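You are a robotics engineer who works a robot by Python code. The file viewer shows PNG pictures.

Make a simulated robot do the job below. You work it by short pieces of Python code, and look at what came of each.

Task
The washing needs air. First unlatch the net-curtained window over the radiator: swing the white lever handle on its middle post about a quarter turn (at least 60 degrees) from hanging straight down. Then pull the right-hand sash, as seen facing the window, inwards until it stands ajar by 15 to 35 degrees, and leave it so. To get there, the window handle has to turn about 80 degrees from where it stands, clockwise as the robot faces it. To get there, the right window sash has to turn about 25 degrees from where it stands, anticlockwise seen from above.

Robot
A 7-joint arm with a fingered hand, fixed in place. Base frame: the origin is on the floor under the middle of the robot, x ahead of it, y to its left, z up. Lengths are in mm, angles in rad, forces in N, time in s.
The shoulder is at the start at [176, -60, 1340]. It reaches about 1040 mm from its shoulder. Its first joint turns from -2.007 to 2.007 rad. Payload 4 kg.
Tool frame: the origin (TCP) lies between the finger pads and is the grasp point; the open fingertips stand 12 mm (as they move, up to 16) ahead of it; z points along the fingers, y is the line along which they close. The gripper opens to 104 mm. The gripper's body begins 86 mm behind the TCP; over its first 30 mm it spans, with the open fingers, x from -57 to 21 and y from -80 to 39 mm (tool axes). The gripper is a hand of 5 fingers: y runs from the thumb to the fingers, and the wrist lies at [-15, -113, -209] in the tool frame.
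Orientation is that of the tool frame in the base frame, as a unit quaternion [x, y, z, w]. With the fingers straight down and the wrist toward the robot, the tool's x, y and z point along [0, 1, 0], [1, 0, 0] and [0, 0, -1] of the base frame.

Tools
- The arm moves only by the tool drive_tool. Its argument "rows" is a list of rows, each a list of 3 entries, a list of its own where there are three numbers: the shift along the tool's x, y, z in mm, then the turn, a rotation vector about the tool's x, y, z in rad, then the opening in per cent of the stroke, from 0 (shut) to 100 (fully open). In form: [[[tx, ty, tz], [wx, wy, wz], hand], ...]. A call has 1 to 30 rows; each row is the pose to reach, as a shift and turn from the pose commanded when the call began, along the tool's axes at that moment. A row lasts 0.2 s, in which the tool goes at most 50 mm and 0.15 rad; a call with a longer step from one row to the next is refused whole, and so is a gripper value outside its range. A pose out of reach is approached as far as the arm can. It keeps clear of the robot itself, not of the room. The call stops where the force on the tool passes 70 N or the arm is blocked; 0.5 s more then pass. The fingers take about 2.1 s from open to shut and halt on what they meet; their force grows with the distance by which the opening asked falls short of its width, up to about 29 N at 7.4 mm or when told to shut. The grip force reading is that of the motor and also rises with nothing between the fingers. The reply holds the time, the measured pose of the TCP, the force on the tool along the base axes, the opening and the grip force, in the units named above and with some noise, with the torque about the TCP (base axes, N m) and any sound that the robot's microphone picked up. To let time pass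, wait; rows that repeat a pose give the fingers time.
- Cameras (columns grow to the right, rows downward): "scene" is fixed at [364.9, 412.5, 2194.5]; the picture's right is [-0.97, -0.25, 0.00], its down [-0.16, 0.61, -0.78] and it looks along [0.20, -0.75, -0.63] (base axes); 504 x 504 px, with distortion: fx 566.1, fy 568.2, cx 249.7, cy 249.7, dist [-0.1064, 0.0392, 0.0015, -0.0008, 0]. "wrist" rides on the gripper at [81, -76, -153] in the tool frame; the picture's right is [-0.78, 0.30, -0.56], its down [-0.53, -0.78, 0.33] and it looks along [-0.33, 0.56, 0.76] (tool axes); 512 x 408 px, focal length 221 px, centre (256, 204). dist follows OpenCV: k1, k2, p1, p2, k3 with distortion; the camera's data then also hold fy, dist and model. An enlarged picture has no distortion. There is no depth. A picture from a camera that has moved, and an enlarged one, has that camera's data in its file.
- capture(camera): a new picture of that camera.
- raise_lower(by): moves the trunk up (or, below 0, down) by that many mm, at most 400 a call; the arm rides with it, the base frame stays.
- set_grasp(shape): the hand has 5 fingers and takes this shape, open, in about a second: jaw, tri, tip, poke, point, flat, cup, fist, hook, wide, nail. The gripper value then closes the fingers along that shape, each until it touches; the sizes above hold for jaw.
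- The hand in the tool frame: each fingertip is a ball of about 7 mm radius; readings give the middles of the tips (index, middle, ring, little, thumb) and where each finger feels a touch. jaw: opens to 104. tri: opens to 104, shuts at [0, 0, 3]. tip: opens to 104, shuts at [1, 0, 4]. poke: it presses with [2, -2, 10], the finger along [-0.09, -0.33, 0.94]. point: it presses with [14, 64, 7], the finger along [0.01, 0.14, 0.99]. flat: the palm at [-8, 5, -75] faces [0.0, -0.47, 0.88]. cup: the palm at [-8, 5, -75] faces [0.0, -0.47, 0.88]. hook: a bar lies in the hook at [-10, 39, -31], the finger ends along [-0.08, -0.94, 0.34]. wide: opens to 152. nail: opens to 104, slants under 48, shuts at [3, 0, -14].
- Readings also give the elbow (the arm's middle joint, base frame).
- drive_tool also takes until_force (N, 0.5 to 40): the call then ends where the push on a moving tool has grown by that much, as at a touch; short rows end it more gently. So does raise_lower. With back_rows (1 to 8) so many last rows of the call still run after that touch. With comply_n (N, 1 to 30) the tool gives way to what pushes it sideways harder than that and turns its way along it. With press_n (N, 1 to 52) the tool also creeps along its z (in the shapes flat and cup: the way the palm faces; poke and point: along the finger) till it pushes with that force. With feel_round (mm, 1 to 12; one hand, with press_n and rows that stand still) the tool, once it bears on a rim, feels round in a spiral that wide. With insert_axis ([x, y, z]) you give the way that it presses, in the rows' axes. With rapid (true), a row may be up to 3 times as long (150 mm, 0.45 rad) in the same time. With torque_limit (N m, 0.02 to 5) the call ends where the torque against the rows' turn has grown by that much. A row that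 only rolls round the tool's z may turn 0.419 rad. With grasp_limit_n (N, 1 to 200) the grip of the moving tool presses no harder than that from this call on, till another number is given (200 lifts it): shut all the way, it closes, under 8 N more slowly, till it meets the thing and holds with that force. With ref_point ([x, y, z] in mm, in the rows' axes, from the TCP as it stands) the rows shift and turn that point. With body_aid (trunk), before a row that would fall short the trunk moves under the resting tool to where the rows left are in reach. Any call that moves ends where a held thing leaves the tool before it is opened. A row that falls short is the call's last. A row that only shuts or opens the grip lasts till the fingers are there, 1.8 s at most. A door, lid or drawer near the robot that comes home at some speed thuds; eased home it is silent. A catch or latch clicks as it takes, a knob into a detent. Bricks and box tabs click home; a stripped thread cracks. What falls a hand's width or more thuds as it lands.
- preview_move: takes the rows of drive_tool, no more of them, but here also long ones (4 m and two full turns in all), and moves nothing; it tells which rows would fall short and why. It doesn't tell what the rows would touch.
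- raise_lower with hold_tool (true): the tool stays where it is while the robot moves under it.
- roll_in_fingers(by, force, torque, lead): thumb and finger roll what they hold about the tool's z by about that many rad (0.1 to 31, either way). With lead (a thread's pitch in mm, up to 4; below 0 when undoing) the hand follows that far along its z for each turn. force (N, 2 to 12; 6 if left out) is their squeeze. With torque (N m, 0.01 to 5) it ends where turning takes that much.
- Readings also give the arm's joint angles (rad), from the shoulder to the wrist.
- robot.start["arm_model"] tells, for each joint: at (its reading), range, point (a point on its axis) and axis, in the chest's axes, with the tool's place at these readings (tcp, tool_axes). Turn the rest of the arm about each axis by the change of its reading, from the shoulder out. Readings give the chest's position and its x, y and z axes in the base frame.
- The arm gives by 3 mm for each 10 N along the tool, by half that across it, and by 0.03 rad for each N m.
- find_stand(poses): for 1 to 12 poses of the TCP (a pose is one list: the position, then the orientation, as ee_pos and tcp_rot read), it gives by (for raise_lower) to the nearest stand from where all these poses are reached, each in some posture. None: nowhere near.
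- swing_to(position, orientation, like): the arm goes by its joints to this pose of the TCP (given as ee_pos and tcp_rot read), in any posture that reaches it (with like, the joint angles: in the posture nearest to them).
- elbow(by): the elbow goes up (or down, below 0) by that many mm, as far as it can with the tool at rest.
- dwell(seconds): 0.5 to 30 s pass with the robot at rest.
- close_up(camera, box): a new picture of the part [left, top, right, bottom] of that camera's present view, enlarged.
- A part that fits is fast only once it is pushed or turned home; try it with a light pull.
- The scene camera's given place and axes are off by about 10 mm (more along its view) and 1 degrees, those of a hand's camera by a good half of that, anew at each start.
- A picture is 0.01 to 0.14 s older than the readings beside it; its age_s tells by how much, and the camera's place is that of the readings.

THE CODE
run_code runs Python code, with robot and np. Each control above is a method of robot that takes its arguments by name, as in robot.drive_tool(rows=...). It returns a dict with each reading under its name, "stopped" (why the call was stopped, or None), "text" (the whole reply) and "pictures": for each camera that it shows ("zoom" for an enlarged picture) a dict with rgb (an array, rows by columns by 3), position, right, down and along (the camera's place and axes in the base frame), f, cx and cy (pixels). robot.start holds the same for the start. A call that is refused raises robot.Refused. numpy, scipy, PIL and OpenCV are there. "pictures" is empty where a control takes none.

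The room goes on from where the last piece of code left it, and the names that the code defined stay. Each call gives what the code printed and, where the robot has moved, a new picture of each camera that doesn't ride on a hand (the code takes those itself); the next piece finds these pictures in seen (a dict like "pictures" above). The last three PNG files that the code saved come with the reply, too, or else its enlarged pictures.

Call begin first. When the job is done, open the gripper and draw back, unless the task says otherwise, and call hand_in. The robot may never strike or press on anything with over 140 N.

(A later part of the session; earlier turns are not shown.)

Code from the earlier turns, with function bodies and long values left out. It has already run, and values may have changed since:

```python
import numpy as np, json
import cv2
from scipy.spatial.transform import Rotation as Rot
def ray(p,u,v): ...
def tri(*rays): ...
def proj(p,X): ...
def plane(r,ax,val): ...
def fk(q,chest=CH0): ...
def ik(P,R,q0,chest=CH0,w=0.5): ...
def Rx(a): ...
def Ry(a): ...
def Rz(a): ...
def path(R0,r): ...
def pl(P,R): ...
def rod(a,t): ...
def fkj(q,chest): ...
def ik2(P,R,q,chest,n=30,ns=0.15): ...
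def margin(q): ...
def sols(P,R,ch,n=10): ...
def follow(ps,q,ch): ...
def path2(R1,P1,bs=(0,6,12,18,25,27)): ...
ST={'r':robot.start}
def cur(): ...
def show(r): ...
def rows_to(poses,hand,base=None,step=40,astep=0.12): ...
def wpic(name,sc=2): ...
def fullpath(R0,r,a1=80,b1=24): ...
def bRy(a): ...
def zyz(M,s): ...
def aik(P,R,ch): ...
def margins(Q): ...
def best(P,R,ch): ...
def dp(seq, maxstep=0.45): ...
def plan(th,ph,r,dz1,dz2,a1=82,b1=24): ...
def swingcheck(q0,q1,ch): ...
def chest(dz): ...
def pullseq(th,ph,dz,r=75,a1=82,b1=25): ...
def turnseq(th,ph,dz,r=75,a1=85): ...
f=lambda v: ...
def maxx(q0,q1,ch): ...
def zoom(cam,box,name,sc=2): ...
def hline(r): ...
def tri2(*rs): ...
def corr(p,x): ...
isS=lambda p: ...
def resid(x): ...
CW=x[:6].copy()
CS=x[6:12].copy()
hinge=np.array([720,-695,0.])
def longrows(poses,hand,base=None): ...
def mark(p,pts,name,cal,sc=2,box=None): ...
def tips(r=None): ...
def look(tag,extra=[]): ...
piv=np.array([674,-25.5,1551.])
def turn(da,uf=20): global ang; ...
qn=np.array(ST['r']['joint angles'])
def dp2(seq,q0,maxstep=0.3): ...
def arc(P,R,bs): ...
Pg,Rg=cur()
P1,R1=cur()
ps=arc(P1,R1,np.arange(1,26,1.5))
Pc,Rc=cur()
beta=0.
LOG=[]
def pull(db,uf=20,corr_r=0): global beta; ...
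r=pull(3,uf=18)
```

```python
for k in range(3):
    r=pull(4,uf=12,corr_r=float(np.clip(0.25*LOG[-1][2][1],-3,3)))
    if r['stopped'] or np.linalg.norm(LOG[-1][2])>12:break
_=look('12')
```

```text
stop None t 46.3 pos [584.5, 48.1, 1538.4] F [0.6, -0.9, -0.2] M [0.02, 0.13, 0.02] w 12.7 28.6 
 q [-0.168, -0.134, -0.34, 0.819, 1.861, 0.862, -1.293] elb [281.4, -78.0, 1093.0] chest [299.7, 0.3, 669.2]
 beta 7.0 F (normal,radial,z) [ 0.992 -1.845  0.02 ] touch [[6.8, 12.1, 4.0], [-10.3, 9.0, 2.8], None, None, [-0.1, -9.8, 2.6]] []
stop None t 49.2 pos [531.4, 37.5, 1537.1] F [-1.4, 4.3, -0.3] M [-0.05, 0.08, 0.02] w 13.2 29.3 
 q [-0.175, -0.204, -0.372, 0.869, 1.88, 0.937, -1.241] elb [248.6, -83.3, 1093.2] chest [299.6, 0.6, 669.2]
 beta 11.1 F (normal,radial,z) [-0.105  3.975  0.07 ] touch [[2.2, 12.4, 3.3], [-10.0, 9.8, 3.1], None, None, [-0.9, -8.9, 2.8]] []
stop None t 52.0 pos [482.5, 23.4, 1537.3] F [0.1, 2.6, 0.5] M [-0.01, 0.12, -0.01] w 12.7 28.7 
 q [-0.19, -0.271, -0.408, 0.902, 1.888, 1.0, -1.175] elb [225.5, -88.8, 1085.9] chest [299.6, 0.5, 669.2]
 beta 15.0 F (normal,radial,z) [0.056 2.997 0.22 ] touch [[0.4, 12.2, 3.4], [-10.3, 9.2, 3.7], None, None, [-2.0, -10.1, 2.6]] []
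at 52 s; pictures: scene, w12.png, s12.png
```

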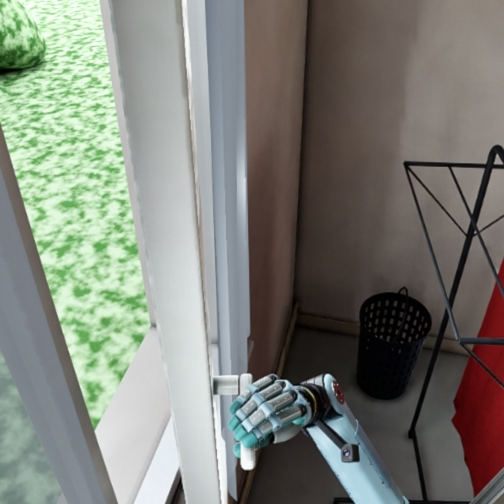

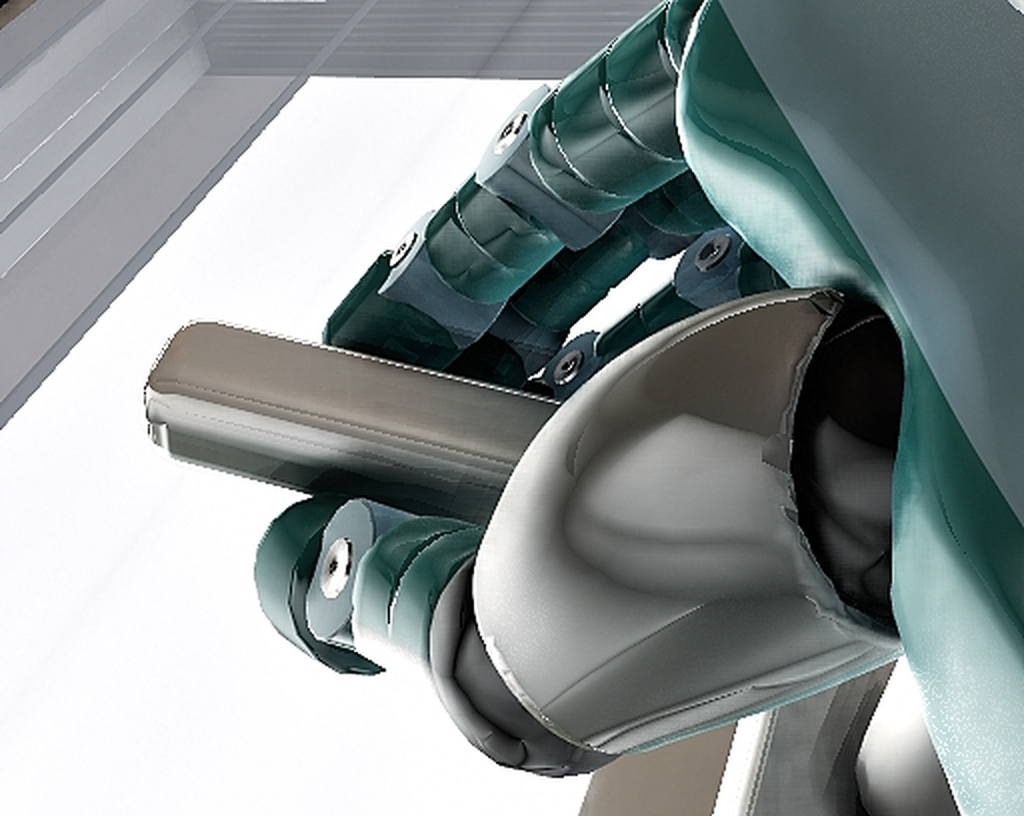

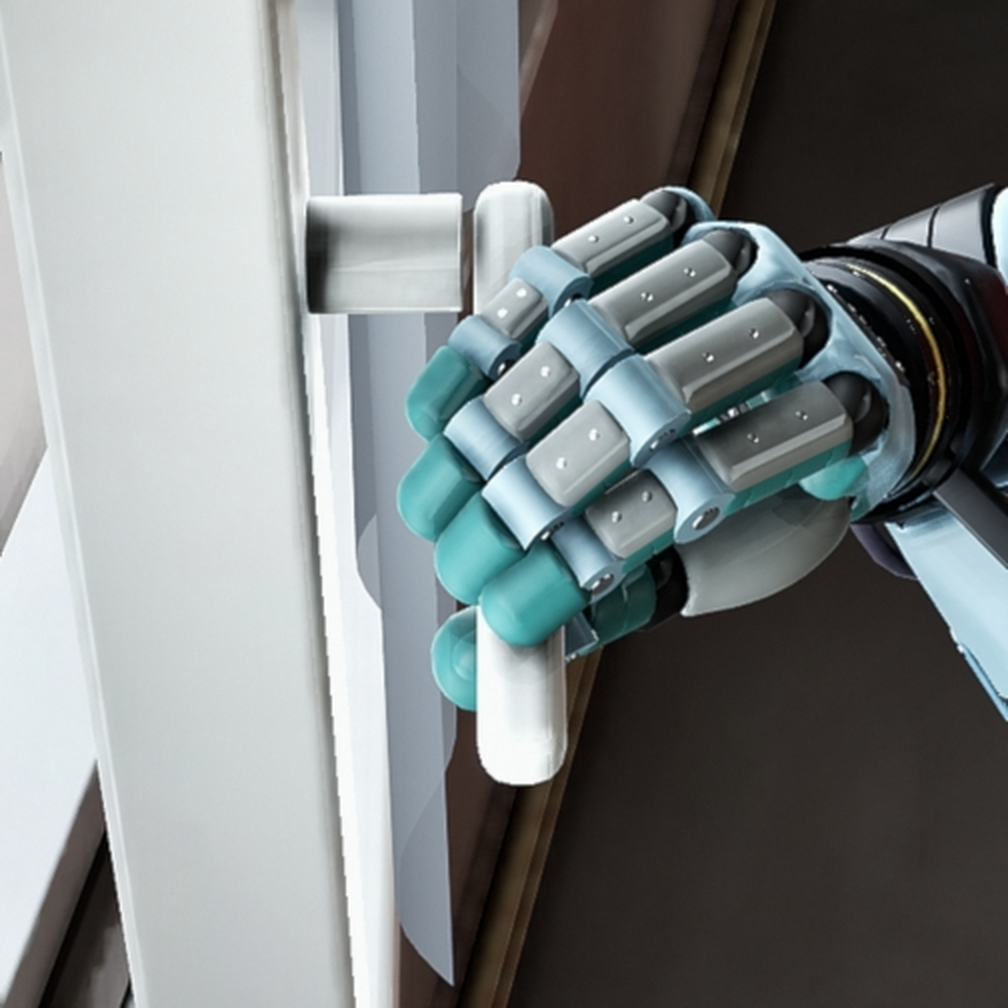

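```python
P,R=cur();ps=arc(P,R,np.arange(1,10.1,1))
t=robot.preview_move(rows=longrows(ps,0))['text'];print(t)
if t.startswith('every'):
  for db in (3.2,3.2,3.2):
    r=pull(db,uf=12,corr_r=float(np.clip(0.15*LOG[-1][2][1]-0.6,-3,3)))
    if r['stopped'] or np.linalg.norm(LOG[-1][2])>12:break
_=look('13')
```

```text
every row is in reach
fingertips at the last pose, as now bent (base frame): [[356.0, -26.0, 1552.0], [367.0, -31.0, 1554.0], [381.0, -40.0, 1554.0], [389.0, -58.0, 1558.0], [366.0, -29.0, 1525.0]]
stop None t 54.4 pos [442.1, 8.2, 1539.4] F [-0.9, 3.4, 0.2] M [-0.04, 0.19, -0.01] w 12.6 29.1 
 q [-0.215, -0.311, -0.457, 0.904, 1.895, 1.052, -1.103] elb [211.1, -100.4, 1082.5] chest [299.6, 0.6, 669.2]
 beta 18.2 F (normal,radial,z) [0.249 3.15  0.05 ] touch [[1.1, 11.8, 2.6], [-9.8, 9.9, 3.3], None, None, [-2.4, -9.2, 3.2]] []
stop None t 56.9 pos [403.4, -8.0, 1537.3] F [-2.2, 1.8, -0.6] M [-0.05, 0.16, 0.01] w 12.6 29.2 
 q [-0.054, -0.316, -0.489, 0.897, 2.039, 1.171, -0.995] elb [201.3, -84.6, 1082.4] chest [299.4, 0.5, 668.3]
 beta 21.4 F (normal,radial,z) [0.28  2.028 0.48 ] touch [[1.2, 10.5, 3.1], [-9.5, 10.1, 3.0], None, None, [-3.5, -10.0, 3.5]] []
stop None t 59.8 pos [366.2, -27.7, 1536.3] F [1.1, 0.4, 0.3] M [-0.04, 0.2, -0.01] w 12.7 28.4 
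 q [0.049, -0.311, -0.559, 0.885, 2.176, 1.278, -0.888] elb [199.7, -75.7, 1081.9] chest [299.4, 0.3, 668.7]
 beta 24.6 F (normal,radial,z) [ 0.544 -0.348 -0.05 ] touch [[1.2, 11.9, 3.2], [-10.1, 9.9, 3.5], None, None, [-3.3, -10.4, 3.0]] []
at 61 s; pictures: scene, w13.png, s13.png
```

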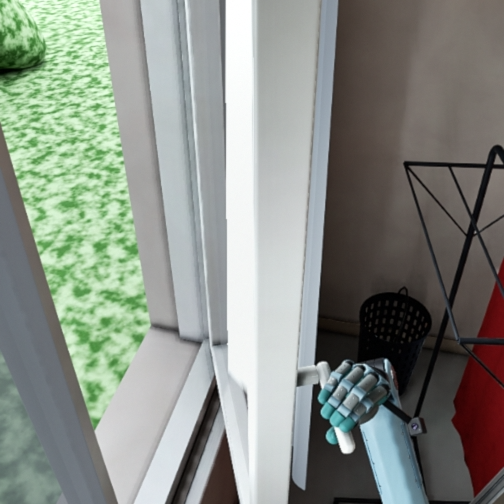

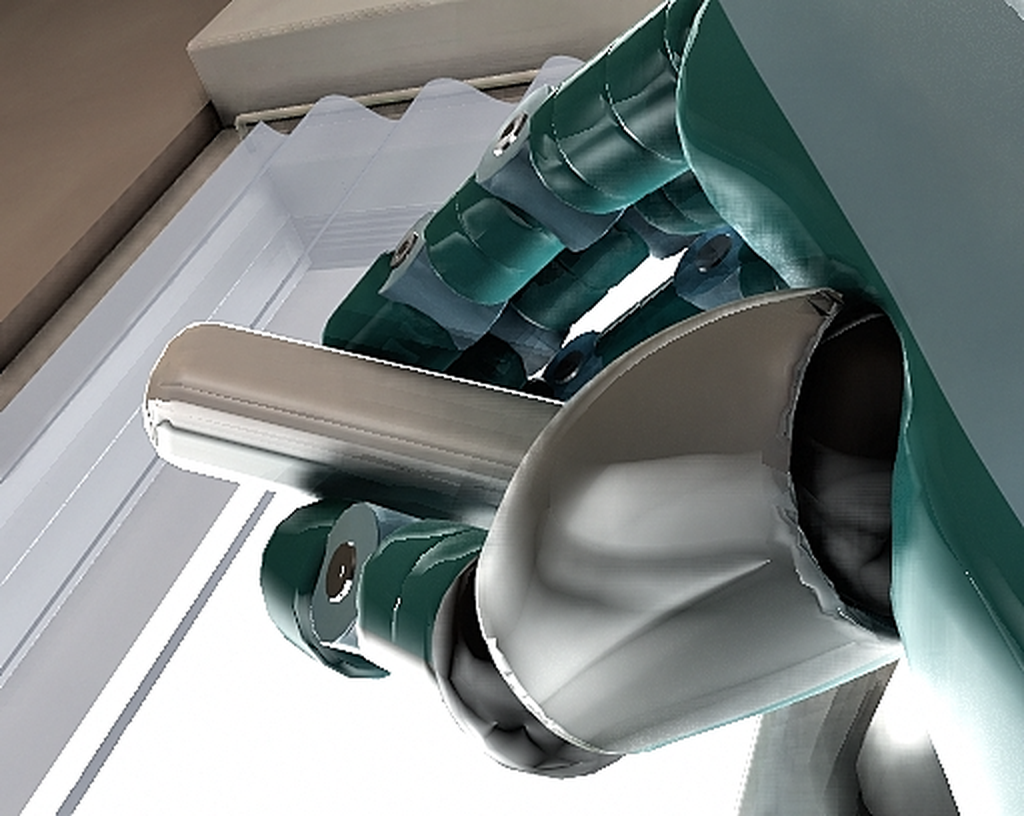

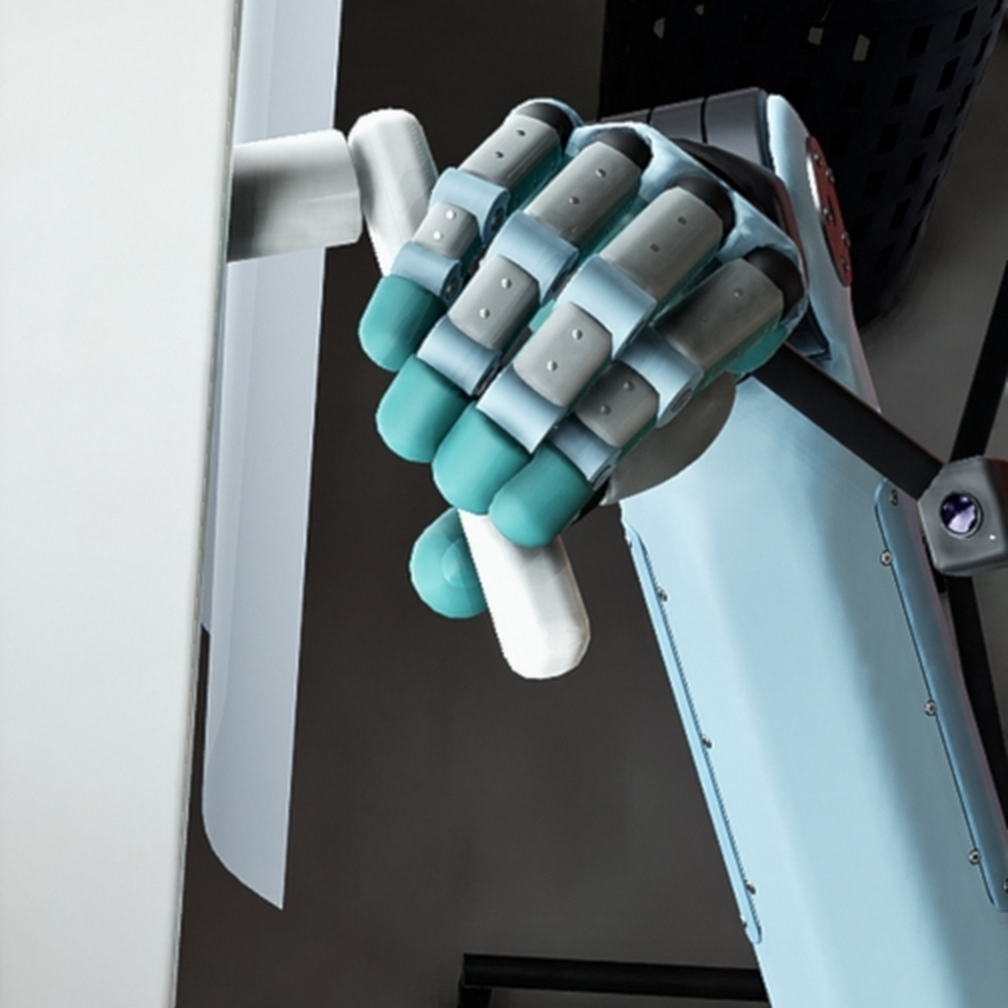

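```python
r=robot.drive_tool(rows=[[[0,0,0],[0,0,0],60]]*2);show(r);print(r.get('touch'))
P,R=cur();nrm=Rz(np.radians(beta))@np.array([-1.,0,0]);al=Rz(np.radians(beta))@np.array([0,1.,0])
for nm,d in (('normal',nrm),('n+z',(nrm-R[:,2])/np.linalg.norm(nrm-R[:,2])),('-z',-R[:,2])):
    ps=[(P+d*s,R) for s in range(15,136,15)]
    print(nm,d,robot.preview_move(rows=longrows(ps,60))['text'])
    q=np.array(r['joint angles'])
    for P_,R_ in ps:q,e=ik2(P_,R_,q,np.array(r['chest position']),20)
    print(q,e)
```

```text
stop None t 62.5 pos [365.2, -27.3, 1538.1] F [-0.6, 0.0, 0.6] M [-0.01, 0.01, 0.0] w 62.8 0.1 
 q [0.047, -0.311, -0.557, 0.883, 2.178, 1.276, -0.894] elb [201.4, -76.2, 1083.6] chest [299.3, 0.4, 668.7]
None
normal [-0.909 -0.416  0.   ] every row is in reach
fingertips at the last pose, as now bent (base frame): [[227.0, -78.0, 1573.0], [243.0, -85.0, 1577.0], [254.0, -95.0, 1582.0], [263.0, -113.0, 1586.0], [254.0, -81.0, 1500.0]]
[-0.02  -0.294 -1.005  0.726  2.362  1.405 -0.583] 25.023925691967257
n+z [-0.7   -0.711 -0.065] every row is in reach
fingertips at the last pose, as now bent (base frame): [[256.0, -118.0, 1564.0], [271.0, -125.0, 1569.0], [283.0, -135.0, 1573.0], [291.0, -153.0, 1578.0], [283.0, -121.0, 1492.0]]
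[-0.258 -0.294 -1.172  0.713  2.308  1.429 -0.639] 15.674232133256579
-z [-0.397 -0.91  -0.121] every row is in reach
fingertips at the last pose, as now bent (base frame): [[297.0, -145.0, 1557.0], [312.0, -152.0, 1561.0], [324.0, -162.0, 1566.0], [332.0, -179.0, 1570.0], [324.0, -148.0, 1484.0]]
[-0.47  -0.294 -1.291  0.712  2.245  1.436 -0.715] 9.077669905319487
at 63 s; pictures: scene
```

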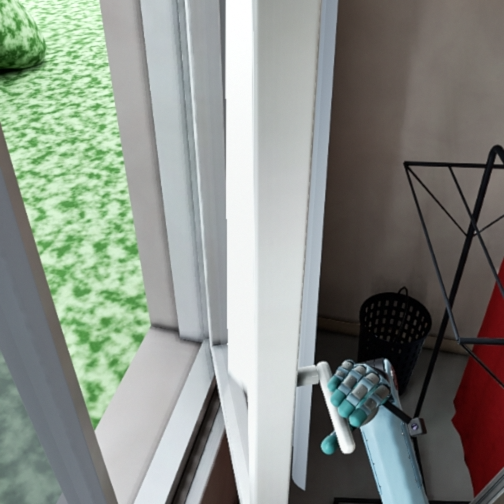

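```python
P,R=cur()
r=robot.drive_tool(rows=longrows([(P+nrm*s,R) for s in range(8,129,8)],60),until_force=6);show(r)
if not r['stopped']:
    show(robot.drive_tool(rows=[[[0,0,0],[0,0,0],100]]*2))
Sa=robot.close_up(camera='scene',box=[260,340,400,480])['pictures']['zoom']
show(robot.dwell(seconds=8))
Sb=zoom('scene',[260,340,400,480],'s14.png')
a=cv2.cvtColor(Sa['rgb'],cv2.COLOR_RGB2GRAY).astype(np.float32)[:,:360];b=cv2.cvtColor(Sb['rgb'],cv2.COLOR_RGB2GRAY).astype(np.float32)[:,:360]
print('drift px',cv2.phaseCorrelate(a,b))
W14=wpic('w14.png')
print({k:v for k,v in Sb.items() if k!='rgb'})
```

```text
stop None t 68.1 pos [248.3, -81.7, 1537.9] F [-0.1, 0.4, 0.1] M [-0.02, 0.02, 0.01] w 62.8 0.1 
 q [0.002, -0.312, -0.991, 0.724, 2.374, 1.401, -0.586] elb [189.9, -95.3, 1078.7] chest [299.4, 0.3, 668.2]
stop None t 73.4 pos [247.1, -80.9, 1536.6] F [0.6, 0.4, -0.1] M [0.0, -0.02, 0.0] w 97.2 0.0 
 q [0.007, -0.314, -0.986, 0.73, 2.372, 1.403, -0.588] elb [191.0, -92.3, 1077.4] chest [299.4, 0.3, 668.2]
stop None t 81.7 pos [247.1, -80.9, 1536.6] F [-0.4, -0.2, 0.1] M [0.02, 0.02, 0.0] w 97.2 0.0 
 q [0.007, -0.314, -0.986, 0.73, 2.372, 1.403, -0.588] elb [191.0, -92.3, 1077.4] chest [299.4, 0.3, 668.2]
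drift px ((0.00650059039764983, 0.002065490238123857), 0.9750635078383817)
{'position': array([ 364.9,  412.5, 2194.5]), 'right': array([-0.968, -0.253,  0.   ]), 'down': array([-0.158,  0.606, -0.78 ]), 'along': array([ 0.197, -0.754, -0.626]), 'f': 1974.9, 'cx': -34.7, 'cy': -314.5, 'age_s': 0.052}
at 83 s; pictures: scene, s14.png, w14.png
```

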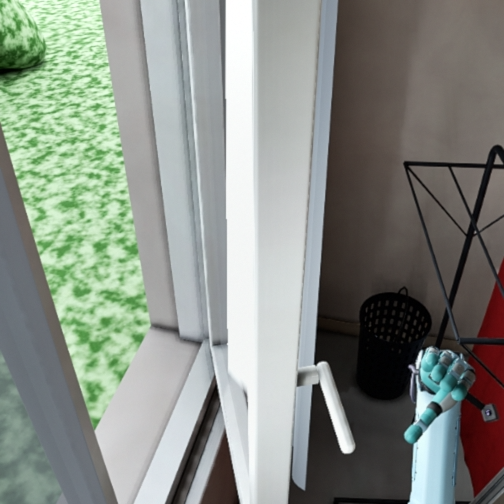

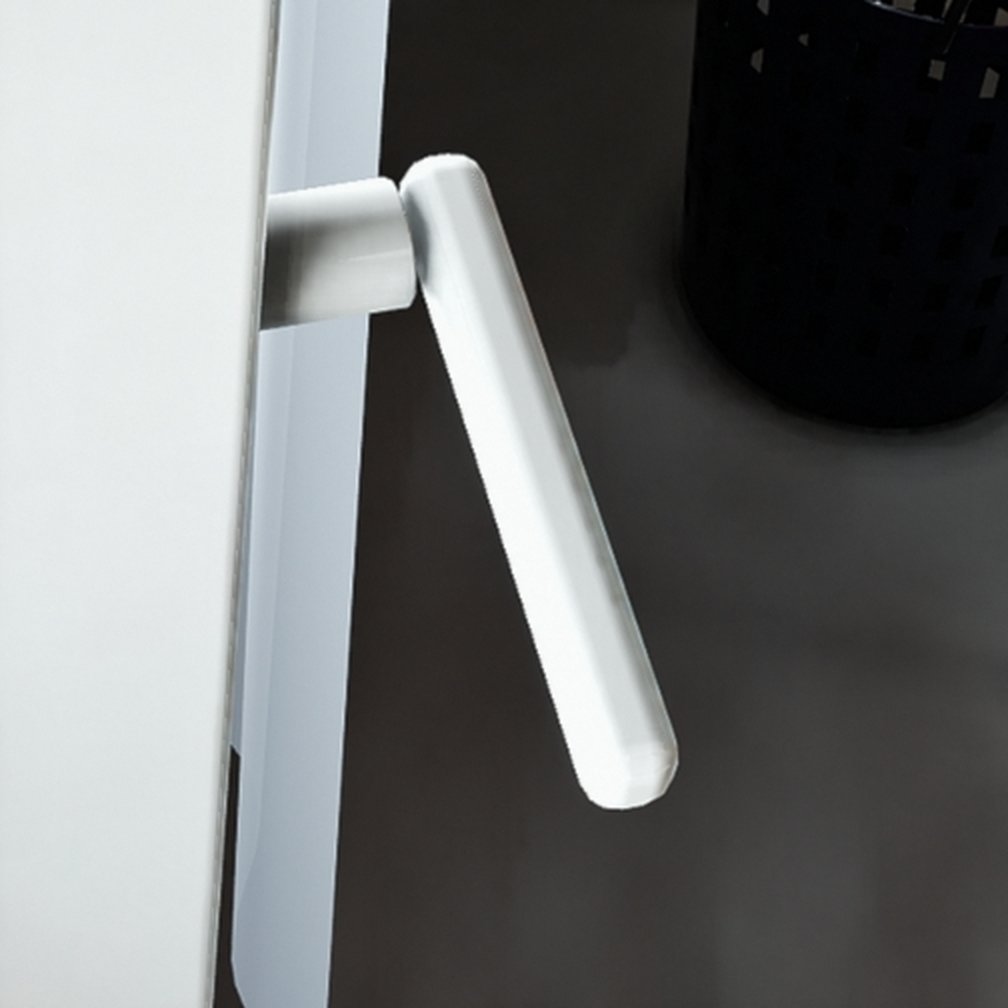

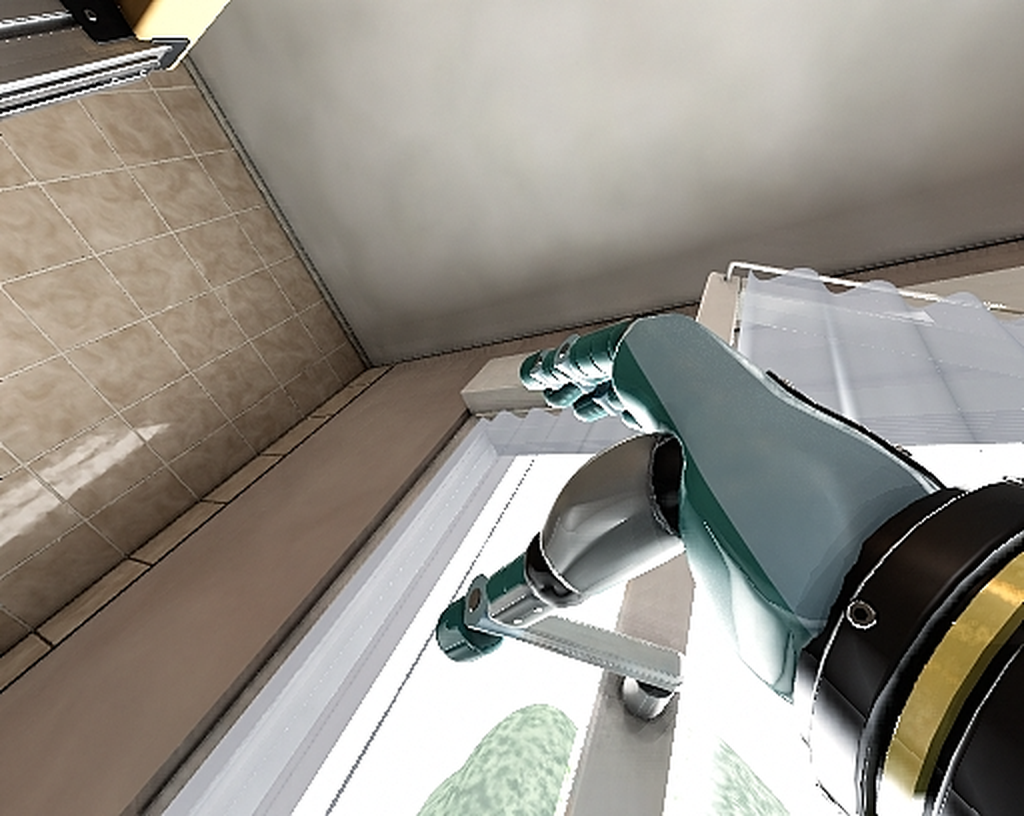

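```python
sb=corr(Sb,CS);w=corr(W14,CW)
A,e=tri(ray(sb,443/2,190/2),ray(w,676/2,668/2));print('pivot end',A,e)
# lever axis = meeting line of the two cameras' planes through it
n1=np.cross(ray(sb,443/2,190/2)[1],ray(sb,626/2,765/2)[1]);n2=np.cross(ray(w,660/2,665/2)[1],ray(w,540/2,629/2)[1])
d=np.cross(n1,n2);d/=np.linalg.norm(d);d*=np.sign(d[1])
print('lever from hanging',np.degrees(np.arccos(-d[2])),'sash by lever heading',np.degrees(np.arctan2(-d[0],d[1])))
a=A-hinge;b=piv+[0,-8,0]-hinge;print('sash by handle place',np.degrees(np.arctan2(a[1],a[0])-np.arctan2(b[1],b[0])))
```

```text
pivot end [ 406.535 -111.493 1557.125] [1.2486105732439468, 1.2486105732440245]
lever from hanging 81.21245176405883 sash by lever heading 26.191353708601632
sash by handle place 24.267176525555666
at 83 s; pictures: none, as the robot has not moved
```

Request:
hand_in()

```text
Handed in.
```

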